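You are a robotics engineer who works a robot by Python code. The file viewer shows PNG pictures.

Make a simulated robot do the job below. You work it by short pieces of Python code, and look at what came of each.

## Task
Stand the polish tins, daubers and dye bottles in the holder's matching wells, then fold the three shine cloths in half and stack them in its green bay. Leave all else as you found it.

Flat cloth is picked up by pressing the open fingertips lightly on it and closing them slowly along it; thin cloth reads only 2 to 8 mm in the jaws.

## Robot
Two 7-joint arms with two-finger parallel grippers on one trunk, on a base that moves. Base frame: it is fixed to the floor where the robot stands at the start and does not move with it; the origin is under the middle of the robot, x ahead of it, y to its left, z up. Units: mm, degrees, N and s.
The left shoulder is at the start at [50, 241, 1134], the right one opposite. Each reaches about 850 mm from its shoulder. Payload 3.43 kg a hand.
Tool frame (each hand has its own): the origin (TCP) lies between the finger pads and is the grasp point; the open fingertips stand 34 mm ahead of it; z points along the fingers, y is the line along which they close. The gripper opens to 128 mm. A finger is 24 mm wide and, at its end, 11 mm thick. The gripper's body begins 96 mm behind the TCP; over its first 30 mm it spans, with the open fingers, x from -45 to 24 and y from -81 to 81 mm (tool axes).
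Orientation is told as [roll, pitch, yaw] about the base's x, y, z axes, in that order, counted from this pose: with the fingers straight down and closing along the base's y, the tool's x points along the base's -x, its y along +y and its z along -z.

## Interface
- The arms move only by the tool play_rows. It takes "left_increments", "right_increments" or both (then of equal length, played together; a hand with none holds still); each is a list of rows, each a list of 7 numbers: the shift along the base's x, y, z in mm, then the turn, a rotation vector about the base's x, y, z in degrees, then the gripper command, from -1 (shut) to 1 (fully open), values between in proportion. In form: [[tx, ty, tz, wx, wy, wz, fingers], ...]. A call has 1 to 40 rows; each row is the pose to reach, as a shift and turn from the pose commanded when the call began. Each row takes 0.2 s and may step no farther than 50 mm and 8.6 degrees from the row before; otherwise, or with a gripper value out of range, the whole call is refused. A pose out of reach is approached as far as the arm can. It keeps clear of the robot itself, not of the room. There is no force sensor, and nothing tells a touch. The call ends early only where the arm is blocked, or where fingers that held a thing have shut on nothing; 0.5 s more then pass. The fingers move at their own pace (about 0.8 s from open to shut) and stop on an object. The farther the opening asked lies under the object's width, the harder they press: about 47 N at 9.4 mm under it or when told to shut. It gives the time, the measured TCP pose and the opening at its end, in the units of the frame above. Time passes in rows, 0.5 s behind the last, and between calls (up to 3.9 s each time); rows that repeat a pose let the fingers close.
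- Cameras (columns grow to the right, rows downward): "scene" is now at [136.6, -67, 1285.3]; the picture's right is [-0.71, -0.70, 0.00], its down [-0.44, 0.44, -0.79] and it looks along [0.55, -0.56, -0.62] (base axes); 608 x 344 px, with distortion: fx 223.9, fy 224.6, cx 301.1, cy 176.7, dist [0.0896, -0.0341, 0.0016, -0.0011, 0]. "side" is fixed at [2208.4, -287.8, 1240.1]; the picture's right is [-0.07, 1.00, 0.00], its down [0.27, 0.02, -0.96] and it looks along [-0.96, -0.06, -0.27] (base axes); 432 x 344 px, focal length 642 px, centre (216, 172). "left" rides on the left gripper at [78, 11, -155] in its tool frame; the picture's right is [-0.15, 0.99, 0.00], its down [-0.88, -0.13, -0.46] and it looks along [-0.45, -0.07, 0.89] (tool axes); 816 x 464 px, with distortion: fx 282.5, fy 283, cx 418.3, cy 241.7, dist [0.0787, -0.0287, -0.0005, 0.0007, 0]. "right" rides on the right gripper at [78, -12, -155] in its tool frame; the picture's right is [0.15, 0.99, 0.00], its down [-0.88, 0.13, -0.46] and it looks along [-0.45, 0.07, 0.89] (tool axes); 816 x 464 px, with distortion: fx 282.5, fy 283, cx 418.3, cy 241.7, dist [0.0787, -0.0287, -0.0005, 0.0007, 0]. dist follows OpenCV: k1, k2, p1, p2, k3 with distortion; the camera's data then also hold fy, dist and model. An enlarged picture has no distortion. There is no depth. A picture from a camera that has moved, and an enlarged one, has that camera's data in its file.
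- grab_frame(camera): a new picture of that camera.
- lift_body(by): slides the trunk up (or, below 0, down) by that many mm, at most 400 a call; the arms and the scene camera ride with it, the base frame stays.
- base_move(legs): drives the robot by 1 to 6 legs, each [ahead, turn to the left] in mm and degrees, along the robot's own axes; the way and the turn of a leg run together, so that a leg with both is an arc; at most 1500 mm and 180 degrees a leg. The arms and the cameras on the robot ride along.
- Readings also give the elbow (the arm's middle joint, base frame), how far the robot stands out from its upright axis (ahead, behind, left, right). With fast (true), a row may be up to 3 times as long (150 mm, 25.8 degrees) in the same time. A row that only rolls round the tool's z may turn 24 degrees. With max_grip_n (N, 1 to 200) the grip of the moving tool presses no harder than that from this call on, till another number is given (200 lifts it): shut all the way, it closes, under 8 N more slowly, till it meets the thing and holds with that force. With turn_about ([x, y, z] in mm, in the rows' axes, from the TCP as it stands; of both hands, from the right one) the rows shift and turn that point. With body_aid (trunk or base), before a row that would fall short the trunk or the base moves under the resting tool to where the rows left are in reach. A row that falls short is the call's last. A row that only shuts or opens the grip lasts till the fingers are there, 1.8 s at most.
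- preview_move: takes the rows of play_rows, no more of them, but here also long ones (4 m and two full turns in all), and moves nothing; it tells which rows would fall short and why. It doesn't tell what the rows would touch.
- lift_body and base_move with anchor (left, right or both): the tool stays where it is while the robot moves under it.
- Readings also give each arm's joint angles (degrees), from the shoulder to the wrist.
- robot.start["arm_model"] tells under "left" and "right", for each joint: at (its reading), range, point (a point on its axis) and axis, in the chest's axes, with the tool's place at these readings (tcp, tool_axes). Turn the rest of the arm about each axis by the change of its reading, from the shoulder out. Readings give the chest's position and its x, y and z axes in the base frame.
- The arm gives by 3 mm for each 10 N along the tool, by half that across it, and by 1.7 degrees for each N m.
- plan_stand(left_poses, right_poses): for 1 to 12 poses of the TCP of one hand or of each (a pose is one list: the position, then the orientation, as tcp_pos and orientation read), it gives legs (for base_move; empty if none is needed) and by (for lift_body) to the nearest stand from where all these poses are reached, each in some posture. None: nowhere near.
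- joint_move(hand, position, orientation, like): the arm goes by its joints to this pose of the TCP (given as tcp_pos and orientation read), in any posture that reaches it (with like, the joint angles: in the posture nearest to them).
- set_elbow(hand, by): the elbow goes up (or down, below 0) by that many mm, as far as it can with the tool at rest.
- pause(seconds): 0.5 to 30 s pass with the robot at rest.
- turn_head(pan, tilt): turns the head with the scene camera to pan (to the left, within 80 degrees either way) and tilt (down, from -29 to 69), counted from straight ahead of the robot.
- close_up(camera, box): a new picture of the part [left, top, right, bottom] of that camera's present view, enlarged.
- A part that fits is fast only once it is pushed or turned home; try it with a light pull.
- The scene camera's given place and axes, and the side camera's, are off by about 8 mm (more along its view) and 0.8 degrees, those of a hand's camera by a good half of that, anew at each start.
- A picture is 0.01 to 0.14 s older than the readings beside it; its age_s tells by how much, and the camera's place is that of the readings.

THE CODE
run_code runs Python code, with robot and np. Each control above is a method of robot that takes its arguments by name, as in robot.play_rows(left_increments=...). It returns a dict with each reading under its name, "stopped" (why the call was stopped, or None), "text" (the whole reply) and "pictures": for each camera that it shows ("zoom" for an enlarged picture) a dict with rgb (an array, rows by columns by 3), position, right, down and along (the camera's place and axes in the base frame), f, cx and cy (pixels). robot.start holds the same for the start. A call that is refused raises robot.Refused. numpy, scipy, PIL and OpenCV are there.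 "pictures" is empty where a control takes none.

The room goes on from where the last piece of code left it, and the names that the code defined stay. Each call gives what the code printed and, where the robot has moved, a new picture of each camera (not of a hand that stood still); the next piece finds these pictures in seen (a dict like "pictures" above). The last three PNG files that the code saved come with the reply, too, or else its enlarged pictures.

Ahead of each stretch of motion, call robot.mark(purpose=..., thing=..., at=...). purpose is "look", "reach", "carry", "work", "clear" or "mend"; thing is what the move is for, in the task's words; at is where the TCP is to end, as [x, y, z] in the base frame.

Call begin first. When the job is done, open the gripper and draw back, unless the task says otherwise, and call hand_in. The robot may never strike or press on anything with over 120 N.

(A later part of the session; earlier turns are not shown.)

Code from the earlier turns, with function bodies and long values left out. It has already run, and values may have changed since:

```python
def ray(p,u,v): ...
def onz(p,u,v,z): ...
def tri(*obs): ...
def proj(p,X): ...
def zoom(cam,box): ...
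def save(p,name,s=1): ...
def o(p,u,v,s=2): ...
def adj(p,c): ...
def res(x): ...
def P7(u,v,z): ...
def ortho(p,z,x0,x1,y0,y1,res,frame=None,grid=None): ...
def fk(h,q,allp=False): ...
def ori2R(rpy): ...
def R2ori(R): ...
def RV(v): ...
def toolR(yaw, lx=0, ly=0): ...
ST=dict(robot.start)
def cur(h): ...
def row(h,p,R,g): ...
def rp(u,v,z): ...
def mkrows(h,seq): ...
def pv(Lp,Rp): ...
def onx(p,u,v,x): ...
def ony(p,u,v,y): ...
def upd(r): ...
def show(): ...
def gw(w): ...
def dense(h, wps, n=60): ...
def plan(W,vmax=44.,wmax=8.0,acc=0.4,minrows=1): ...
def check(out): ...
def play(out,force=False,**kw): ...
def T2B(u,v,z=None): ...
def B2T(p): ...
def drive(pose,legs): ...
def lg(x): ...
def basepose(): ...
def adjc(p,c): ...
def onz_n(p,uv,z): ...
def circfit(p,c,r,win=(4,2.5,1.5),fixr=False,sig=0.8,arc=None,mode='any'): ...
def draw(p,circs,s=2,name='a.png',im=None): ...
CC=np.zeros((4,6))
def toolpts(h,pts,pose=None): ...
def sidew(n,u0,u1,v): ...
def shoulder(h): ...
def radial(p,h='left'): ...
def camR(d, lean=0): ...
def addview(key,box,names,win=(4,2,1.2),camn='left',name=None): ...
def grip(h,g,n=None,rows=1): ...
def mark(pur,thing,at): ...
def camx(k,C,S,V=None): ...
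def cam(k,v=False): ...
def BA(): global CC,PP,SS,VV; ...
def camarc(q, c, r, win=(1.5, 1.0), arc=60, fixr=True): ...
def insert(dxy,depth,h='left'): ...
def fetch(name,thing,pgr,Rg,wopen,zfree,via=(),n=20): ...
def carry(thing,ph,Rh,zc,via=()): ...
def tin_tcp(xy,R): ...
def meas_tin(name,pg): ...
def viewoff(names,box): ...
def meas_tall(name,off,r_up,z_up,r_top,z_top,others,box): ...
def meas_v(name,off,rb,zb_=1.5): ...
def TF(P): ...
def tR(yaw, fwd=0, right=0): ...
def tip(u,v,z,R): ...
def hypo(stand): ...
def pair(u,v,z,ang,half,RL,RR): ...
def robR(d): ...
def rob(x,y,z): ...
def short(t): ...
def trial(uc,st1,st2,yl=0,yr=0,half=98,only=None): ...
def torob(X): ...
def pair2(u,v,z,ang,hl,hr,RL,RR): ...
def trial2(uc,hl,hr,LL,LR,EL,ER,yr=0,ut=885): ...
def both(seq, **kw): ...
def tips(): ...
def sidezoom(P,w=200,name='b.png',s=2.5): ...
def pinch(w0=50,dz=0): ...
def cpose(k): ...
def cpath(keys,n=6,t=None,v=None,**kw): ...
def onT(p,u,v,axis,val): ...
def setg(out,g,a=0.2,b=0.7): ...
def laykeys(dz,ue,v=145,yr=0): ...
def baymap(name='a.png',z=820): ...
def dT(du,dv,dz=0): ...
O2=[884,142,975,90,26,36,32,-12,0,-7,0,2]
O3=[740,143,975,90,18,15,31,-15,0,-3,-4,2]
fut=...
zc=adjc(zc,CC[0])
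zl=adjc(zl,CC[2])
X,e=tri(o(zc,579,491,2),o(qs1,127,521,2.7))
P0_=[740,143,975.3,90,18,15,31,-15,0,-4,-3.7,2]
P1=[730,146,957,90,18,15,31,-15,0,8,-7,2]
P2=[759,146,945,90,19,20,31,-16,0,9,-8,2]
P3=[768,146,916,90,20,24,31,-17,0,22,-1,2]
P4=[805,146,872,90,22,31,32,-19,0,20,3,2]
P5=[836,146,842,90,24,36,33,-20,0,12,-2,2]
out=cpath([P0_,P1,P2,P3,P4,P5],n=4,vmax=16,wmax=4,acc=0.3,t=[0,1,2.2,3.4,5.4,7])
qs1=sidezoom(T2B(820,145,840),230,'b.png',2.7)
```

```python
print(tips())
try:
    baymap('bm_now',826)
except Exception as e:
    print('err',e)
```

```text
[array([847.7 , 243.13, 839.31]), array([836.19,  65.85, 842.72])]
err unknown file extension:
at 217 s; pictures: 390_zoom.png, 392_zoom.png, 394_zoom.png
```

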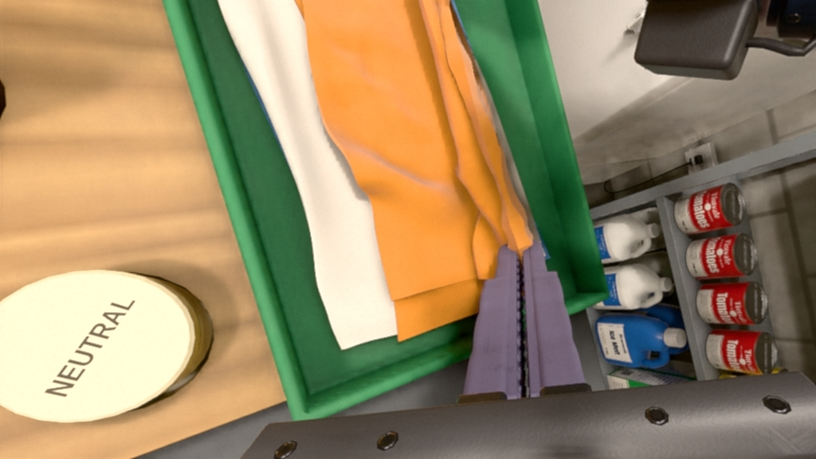

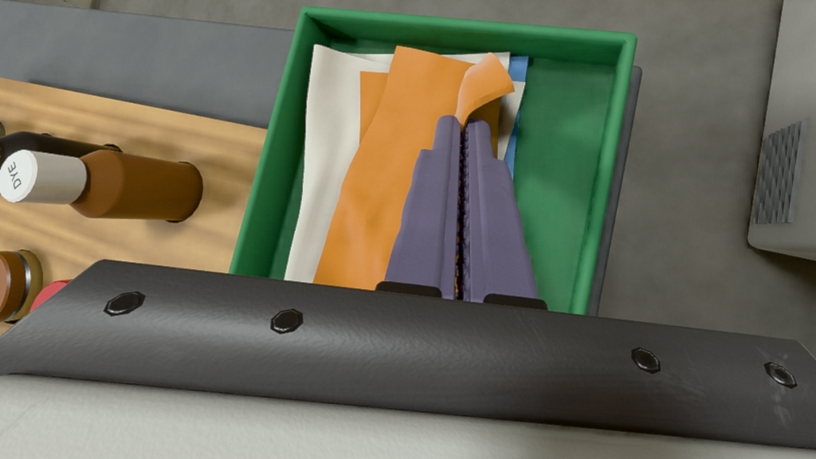

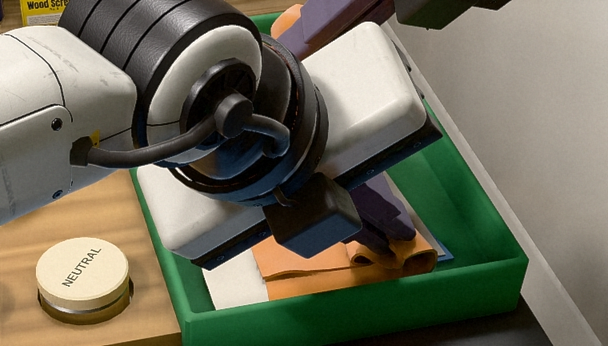

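```python
baymap('a.png',826)
P6=[857,146,840,90,25,41,33,-19,0,18,-2,2]
out=cpath([P5,P6],n=4,vmax=14)
print({h:len(s) for h,s in out.items()})
print(check(out))
```

```text
{'left': 4, 'right': 4}
every row is in reach
at 217 s; pictures: scene, side, a.png
```

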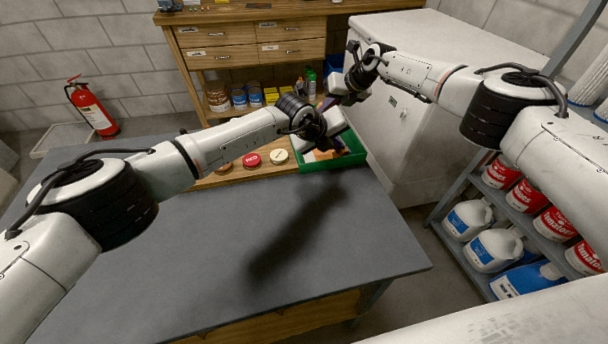

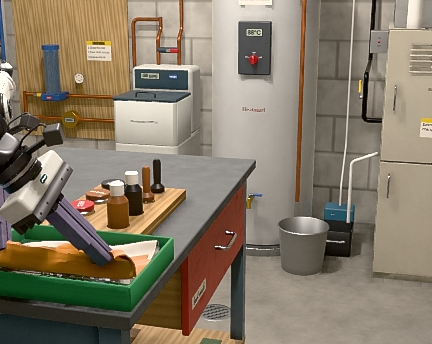

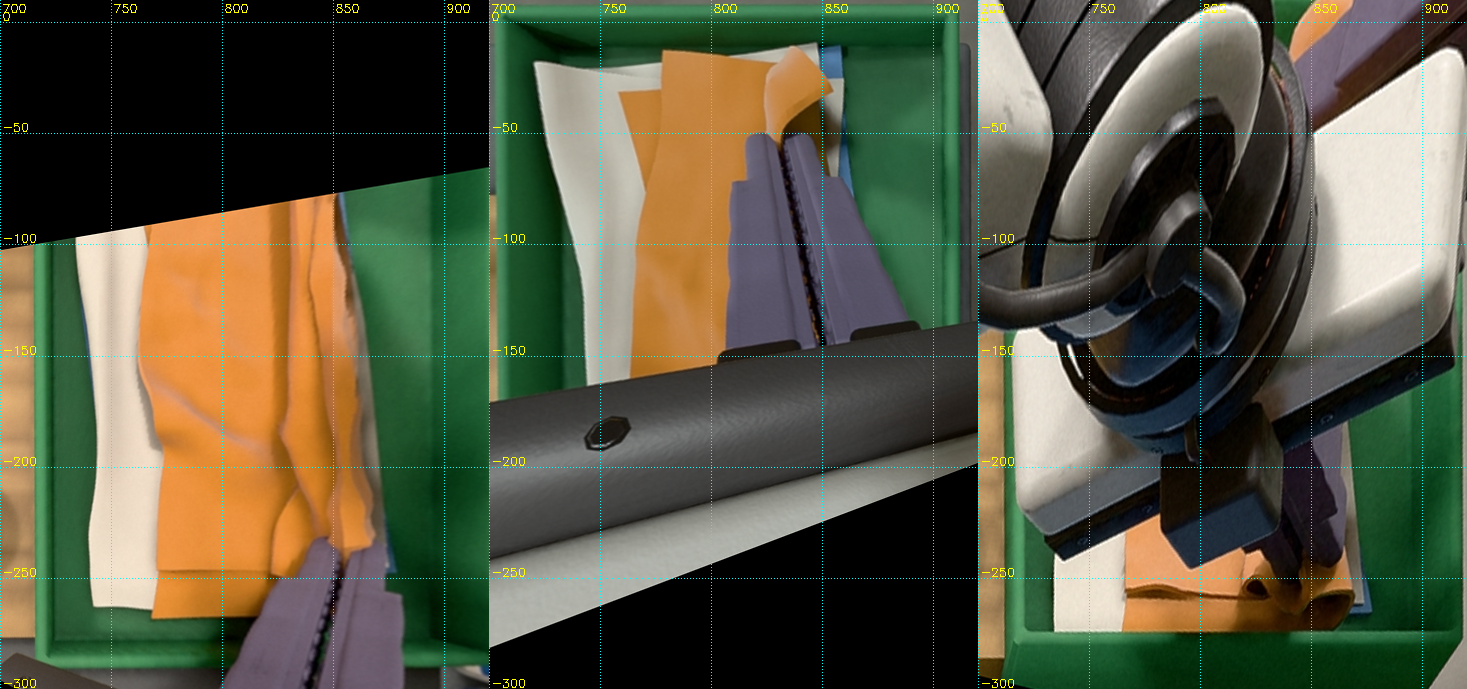

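```python
mark('work','orange shine cloth',cpose(P6)[1][0])
r=play(out)
print(tips())
baymap('a.png',826)
sidezoom(T2B(850,146,830),200,'b.png')
```

```text
left rows 4 err [-0.2  -0.2  -0.04] deg 0.25 w 2.4
right rows 4 err [ 0.2  -0.91 -0.66] deg 0.3 w 2.2
[array([874.79, 244.1 , 837.98]), array([857.4 ,  66.73, 839.41])]
at 218 s; pictures: scene, right, left, side, a.png, b.png
```

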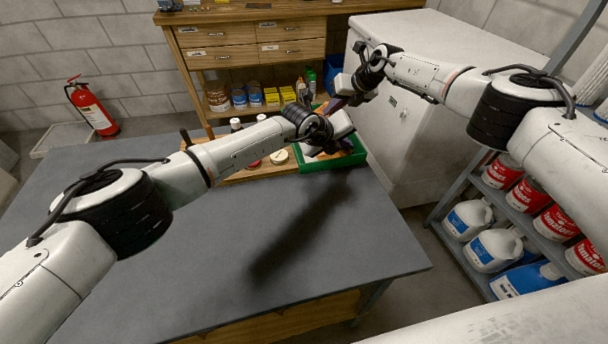

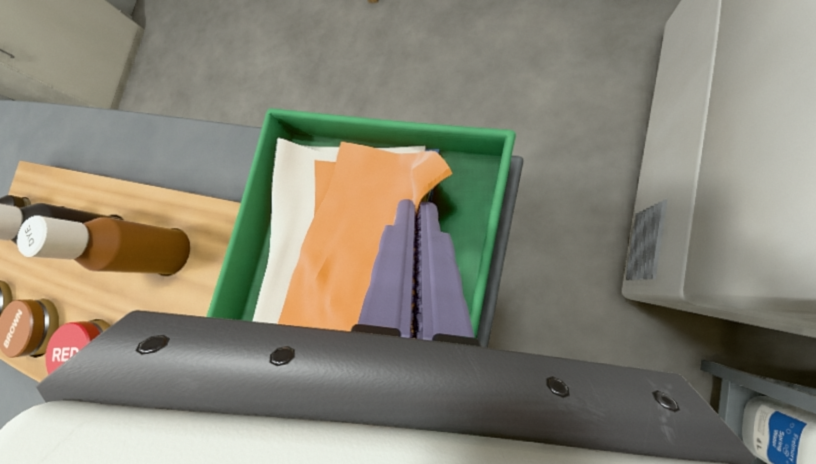

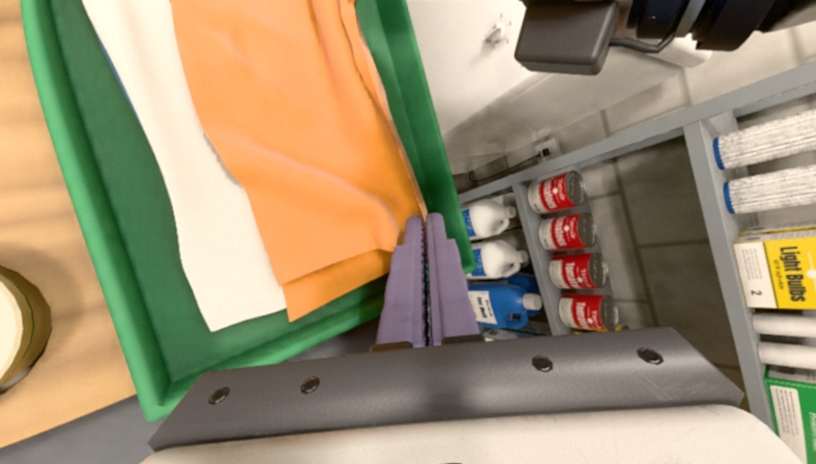

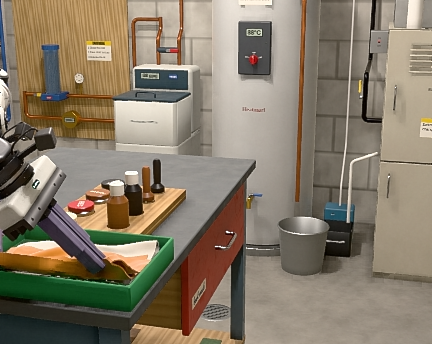

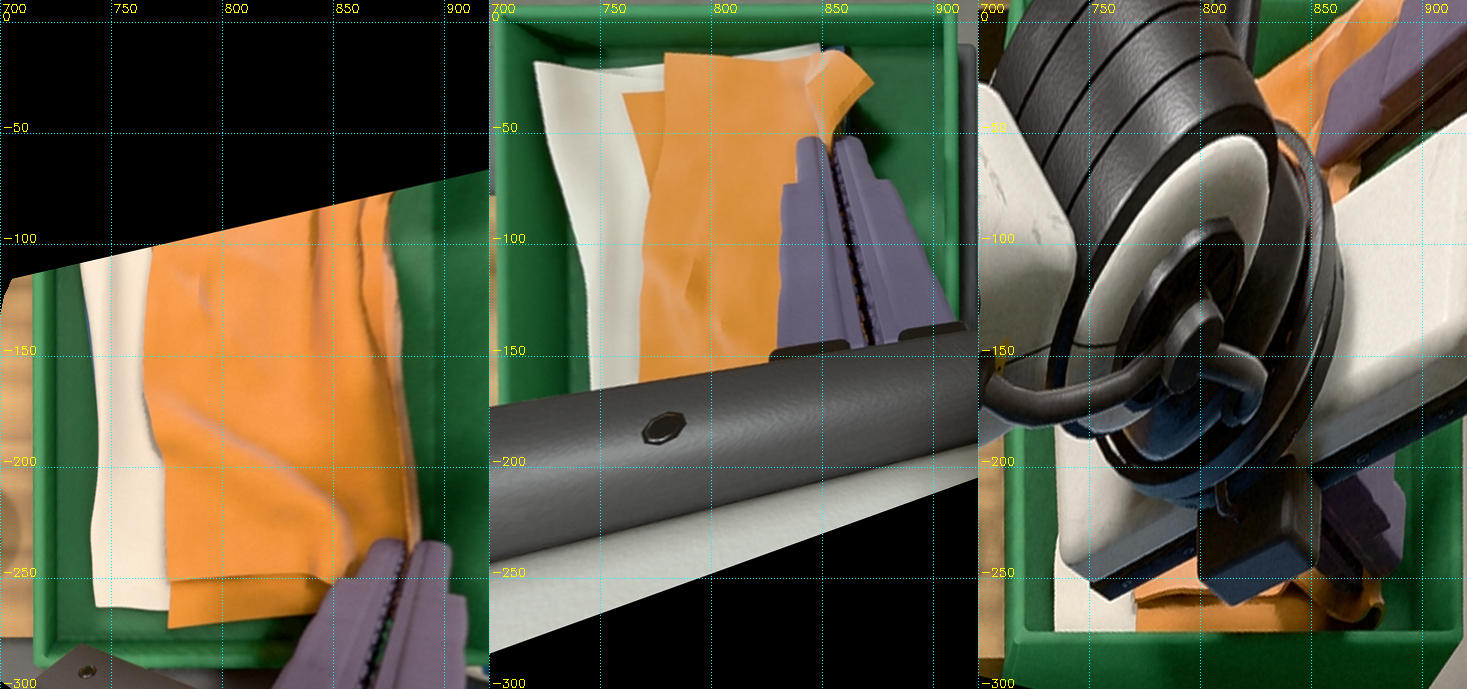

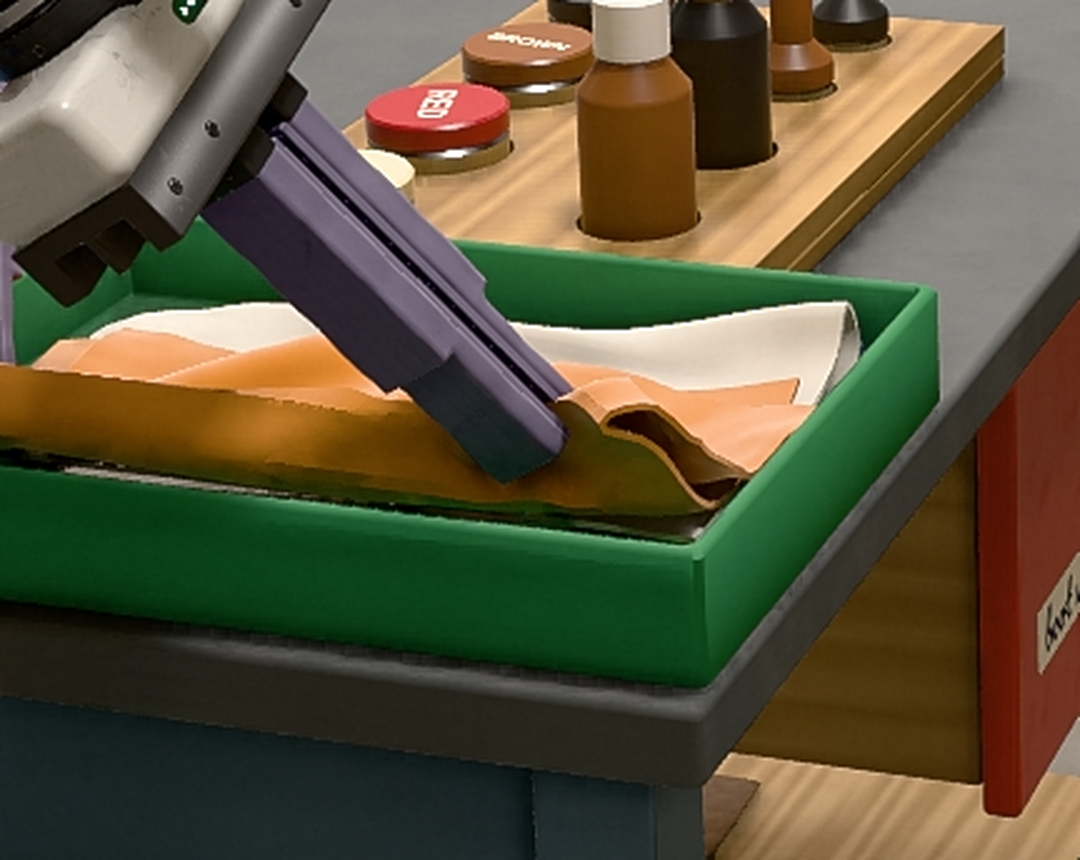

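```python
for rr in(-19,-12,-5,5):
    P7=[867,146,835,90,25,41,33,rr,0,9,3,2]
    out=cpath([P6,P7],n=4,vmax=14)
    print(rr,check(out)[:200])
print(ST['left_joints'] if 'left_joints' in ST else [k for k in ST])
```

```text
-19 every row is in reach
-12 every row is in reach
-5 every row is in reach
5 every row is in reach
['stopped', 'text', 'time', 'left_tcp_pos', 'left_orientation', 'left_grip_width', 'left_joint angles', 'left_elbow', 'right_tcp_pos', 'right_orientation', 'right_grip_width', 'right_joint angles', 'right_elbow', 'trunk travel left (down, up)', 'robot x, y, heading', 'stands out', 'chest position', 'chest axes', 'head pan, tilt', 'pictures', 'arm_model', "left joints allow a turn about the tool's z of", "right joints allow a turn about the tool's z of", 'cut short', 'stopped in leg 2', 'stopped in row 1 (right hand)']
at 218 s; pictures: scene, side
```

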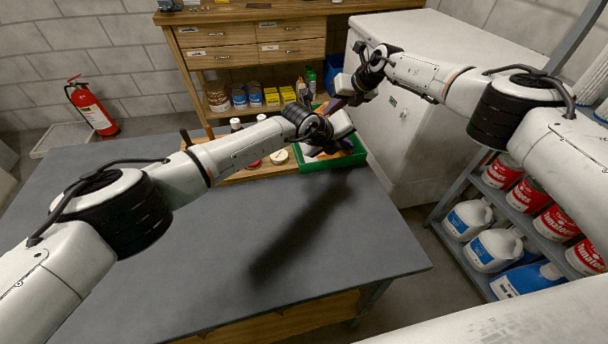

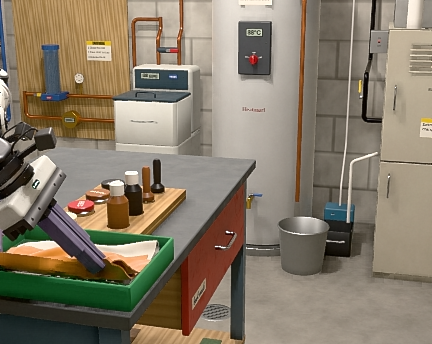

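```python
P7=[867,146,835,90,25,41,33,-14,0,9,3,2]
P8=[879,146,850,90,25,41,33,-15,0,9,0,2]
P9=[880,152,885,90,22,38,32,-14,0,6,0,2]
P10=[835,175,960,88,15,30,28,-6,0,0,0,0]
o1=cpath([P6,P7],n=4,vmax=14)
print(check(o1))
mark('work','orange shine cloth',cpose(P7)[1][0])
# preview of the way out from the present pose (close enough)
o2=cpath([P6,P7,P8,P9,P10],n=4,vmax=30)
print(check(o2))
r=play(o1)
mark('clear','orange shine cloth',cpose(P10)[1][0])
grip(['left','right'],gw(18))
o2=cpath([P7,P8,P9,P10],n=5,t=[0,1,2.2,4],v=[0.35,0.5,0.8,1],vmax=36)
r=play(o2)
print(tips())
baymap('a.png',826)
sidezoom(T2B(830,146,830),200,'b.png')
```

```text
every row is in reach
every row is in reach
left rows 2 err [-0.18  0.19  0.26] deg 0.25 w 2.4
right rows 2 err [-0.75  0.22  0.24] deg 0.27 w 2.2
grip [18.4, 18.2]
left rows 7 err [-0.25  0.21  0.06] deg 0.24 w 18.4
right rows 7 err [-0.27 -0.23 -0.34] deg 0.32 w 18.2
[array([831.3 , 273.88, 960.06]), array([837.64,  94.23, 959.7 ])]
at 222 s; pictures: scene, right, left, side, a.png, b.png
```

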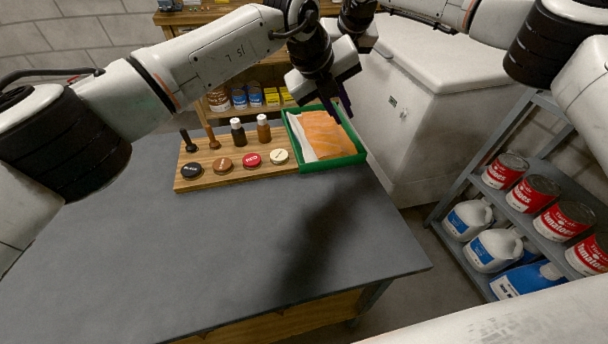

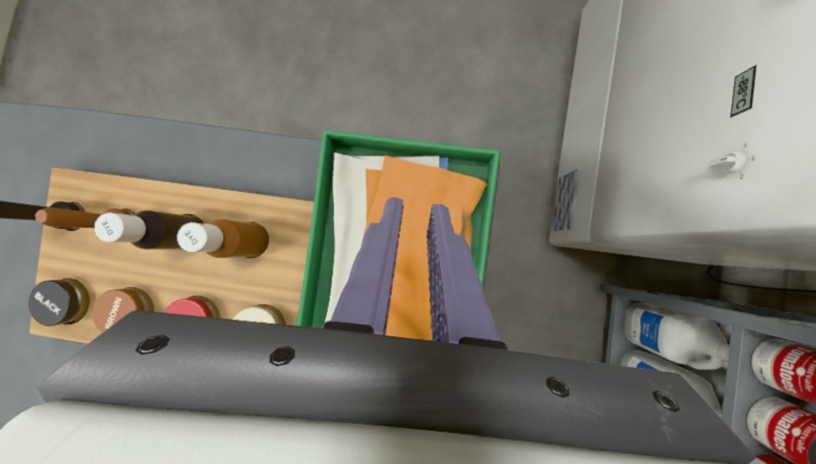

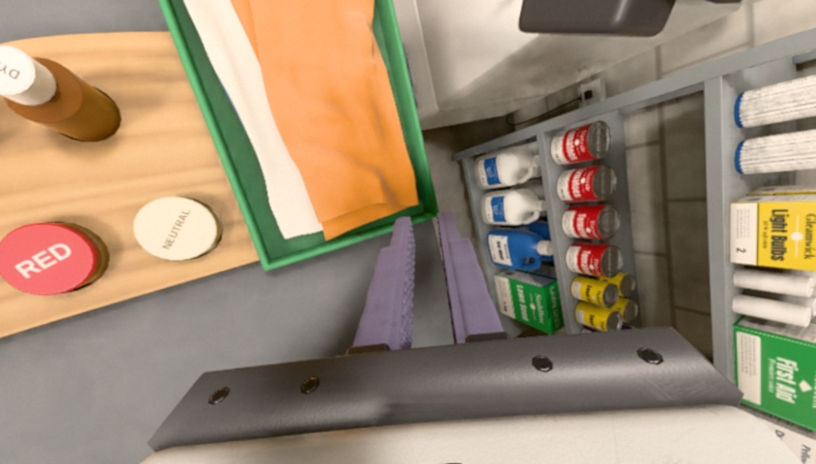

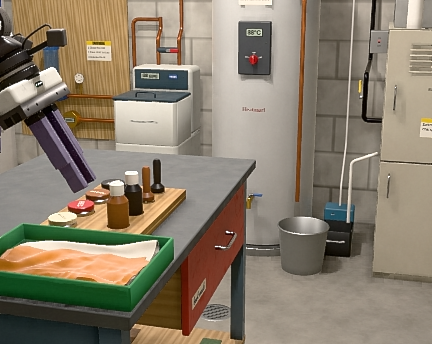

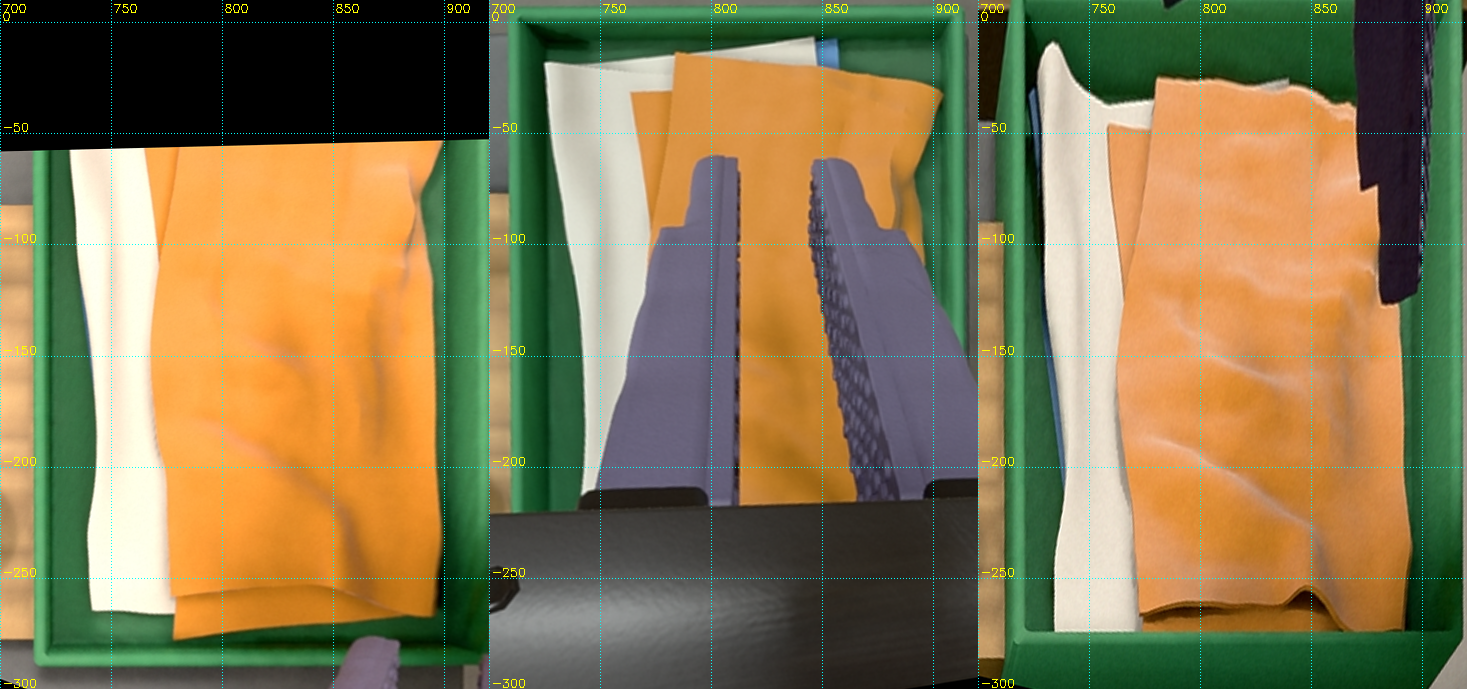

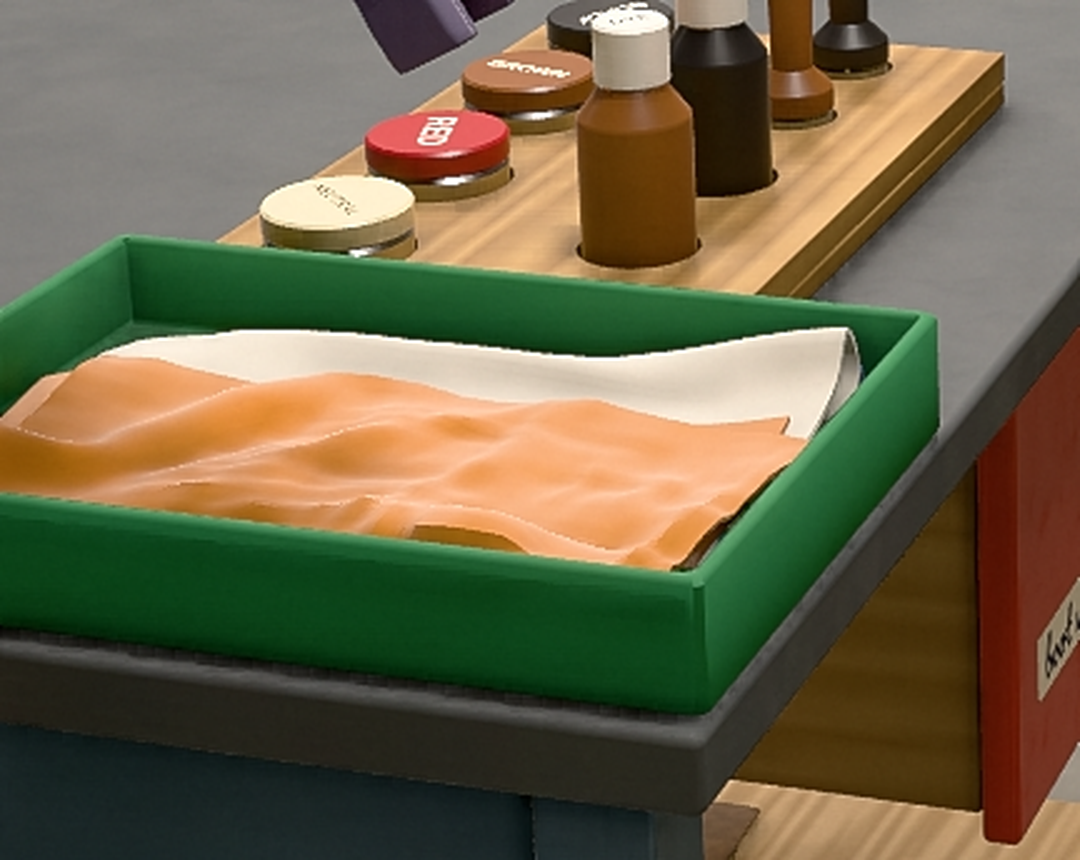

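```python
a=tip(640,440,1000,tR(85,10,15));b=tip(860,370,1000,tR(90,15,-5))
out=plan({'left':[dict(p=a[0],R=a[1],g=1)],'right':[dict(p=b[0],R=b[1],g=1)]})
print({h:len(s) for h,s in out.items()},check(out))
mark('clear','shine cloths',b[0])
r=play(out)
print(tips())
z=zoom('scene',[160,90,380,215]);save(z,'c.png',2)
sidezoom(T2B(760,146,830),260,'b.png')
```

```text
{'left': 9, 'right': 9} every row is in reach
left rows 9 err [-0.15  0.46  0.07] deg 0.08 w 128.0
right rows 9 err [ 0.17 -0.07 -0.31] deg 0.42 w 127.8
[array([ 639.73,  439.61, 1000.06]), array([860.19, 370.06, 999.68])]
at 224 s; pictures: scene, right, left, side, c.png, b.png
```

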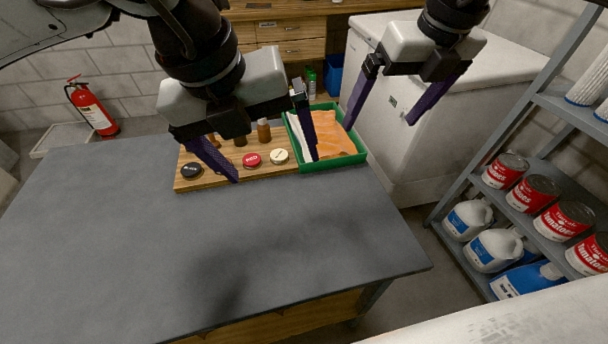

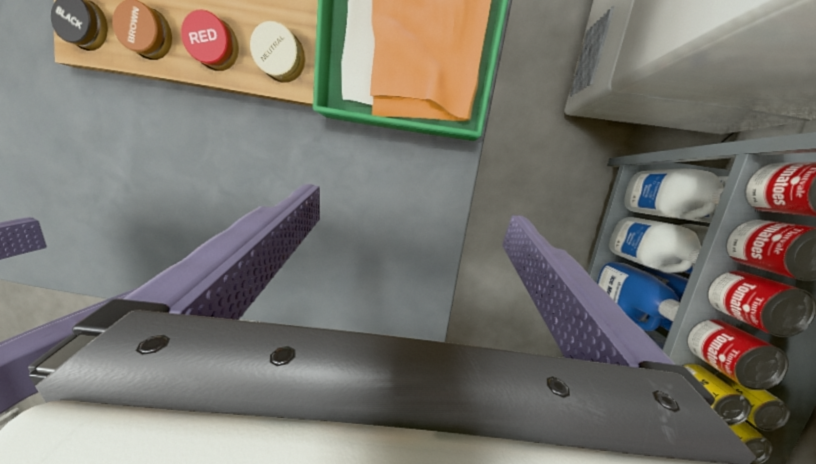

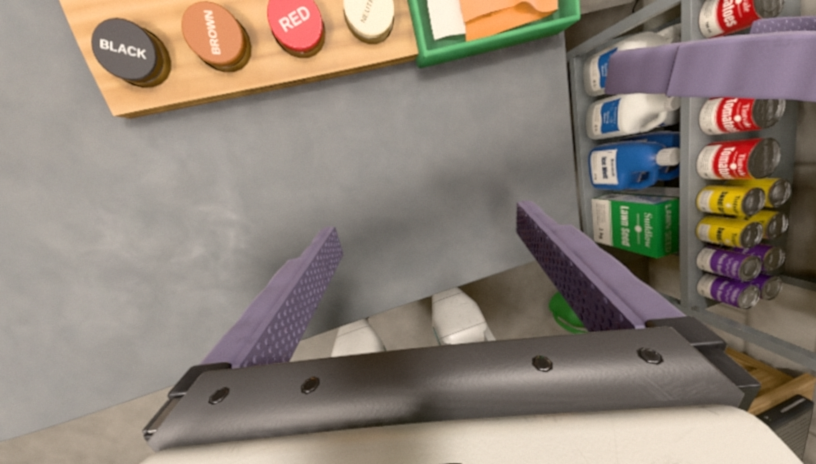

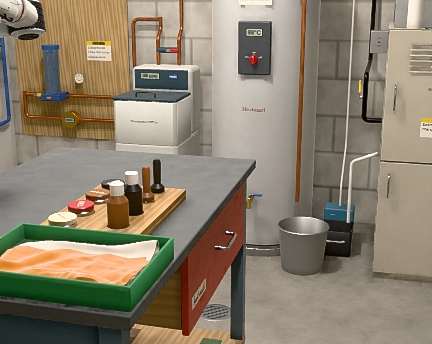

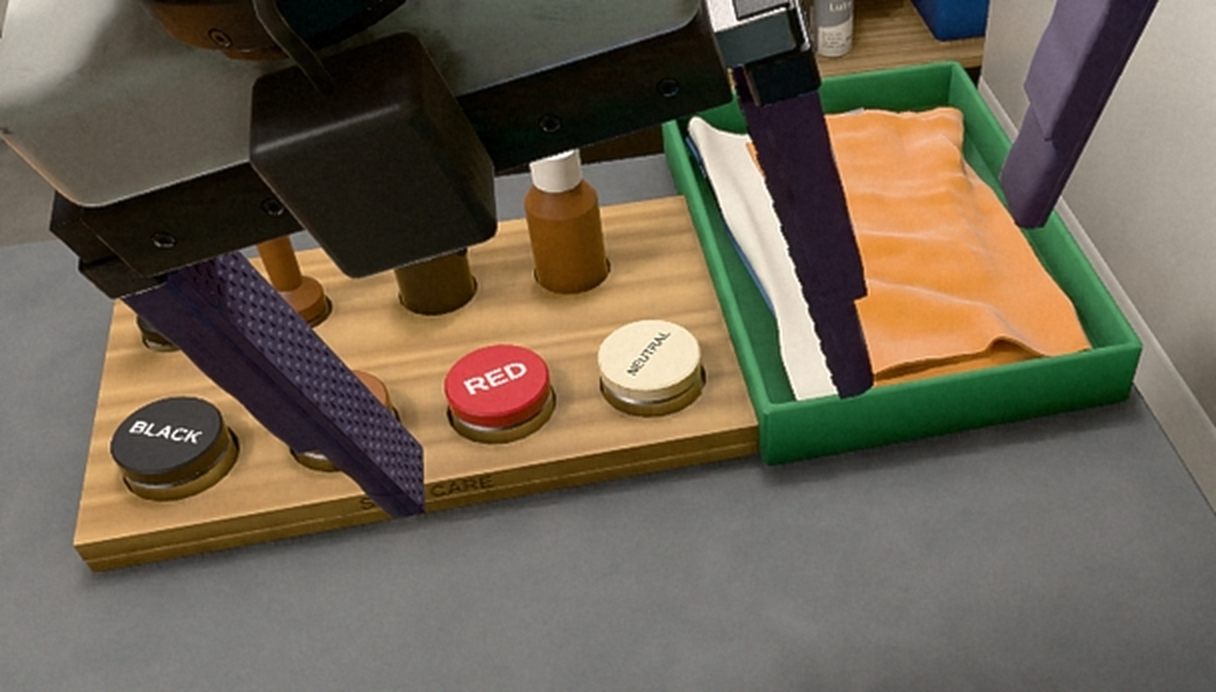

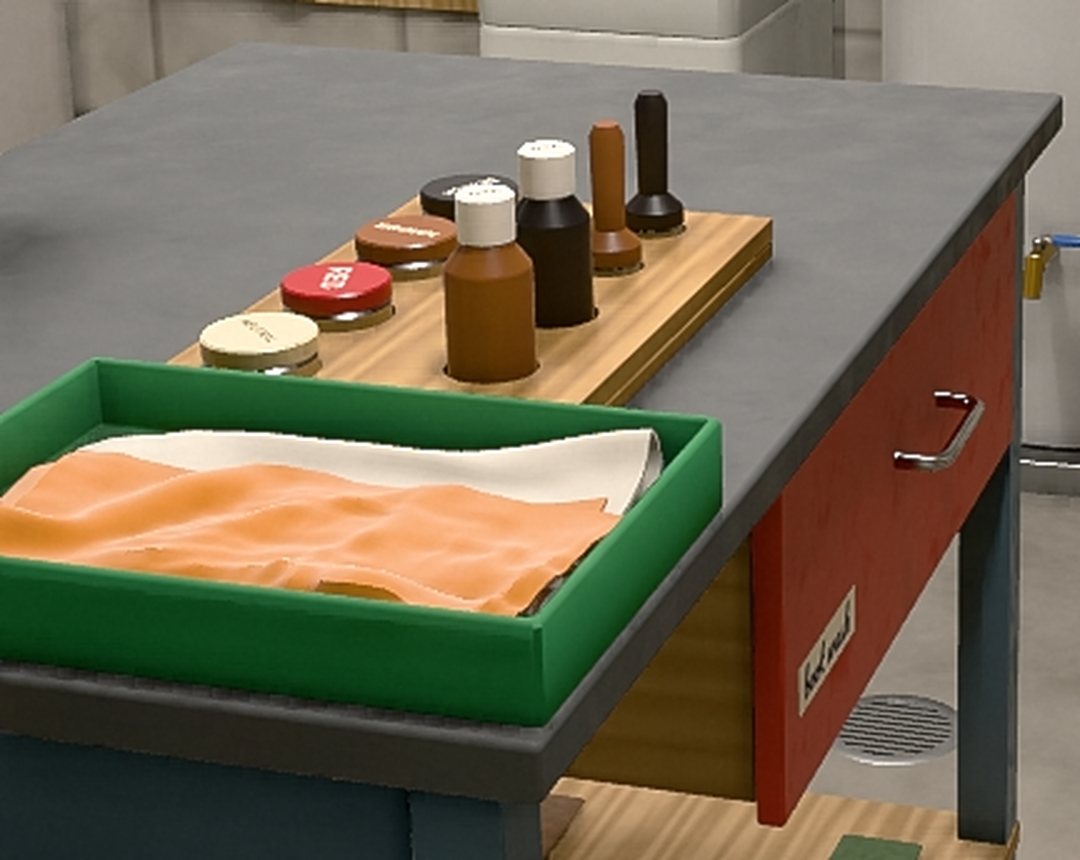

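Request:
hand_in()

```text
Handed in.
```

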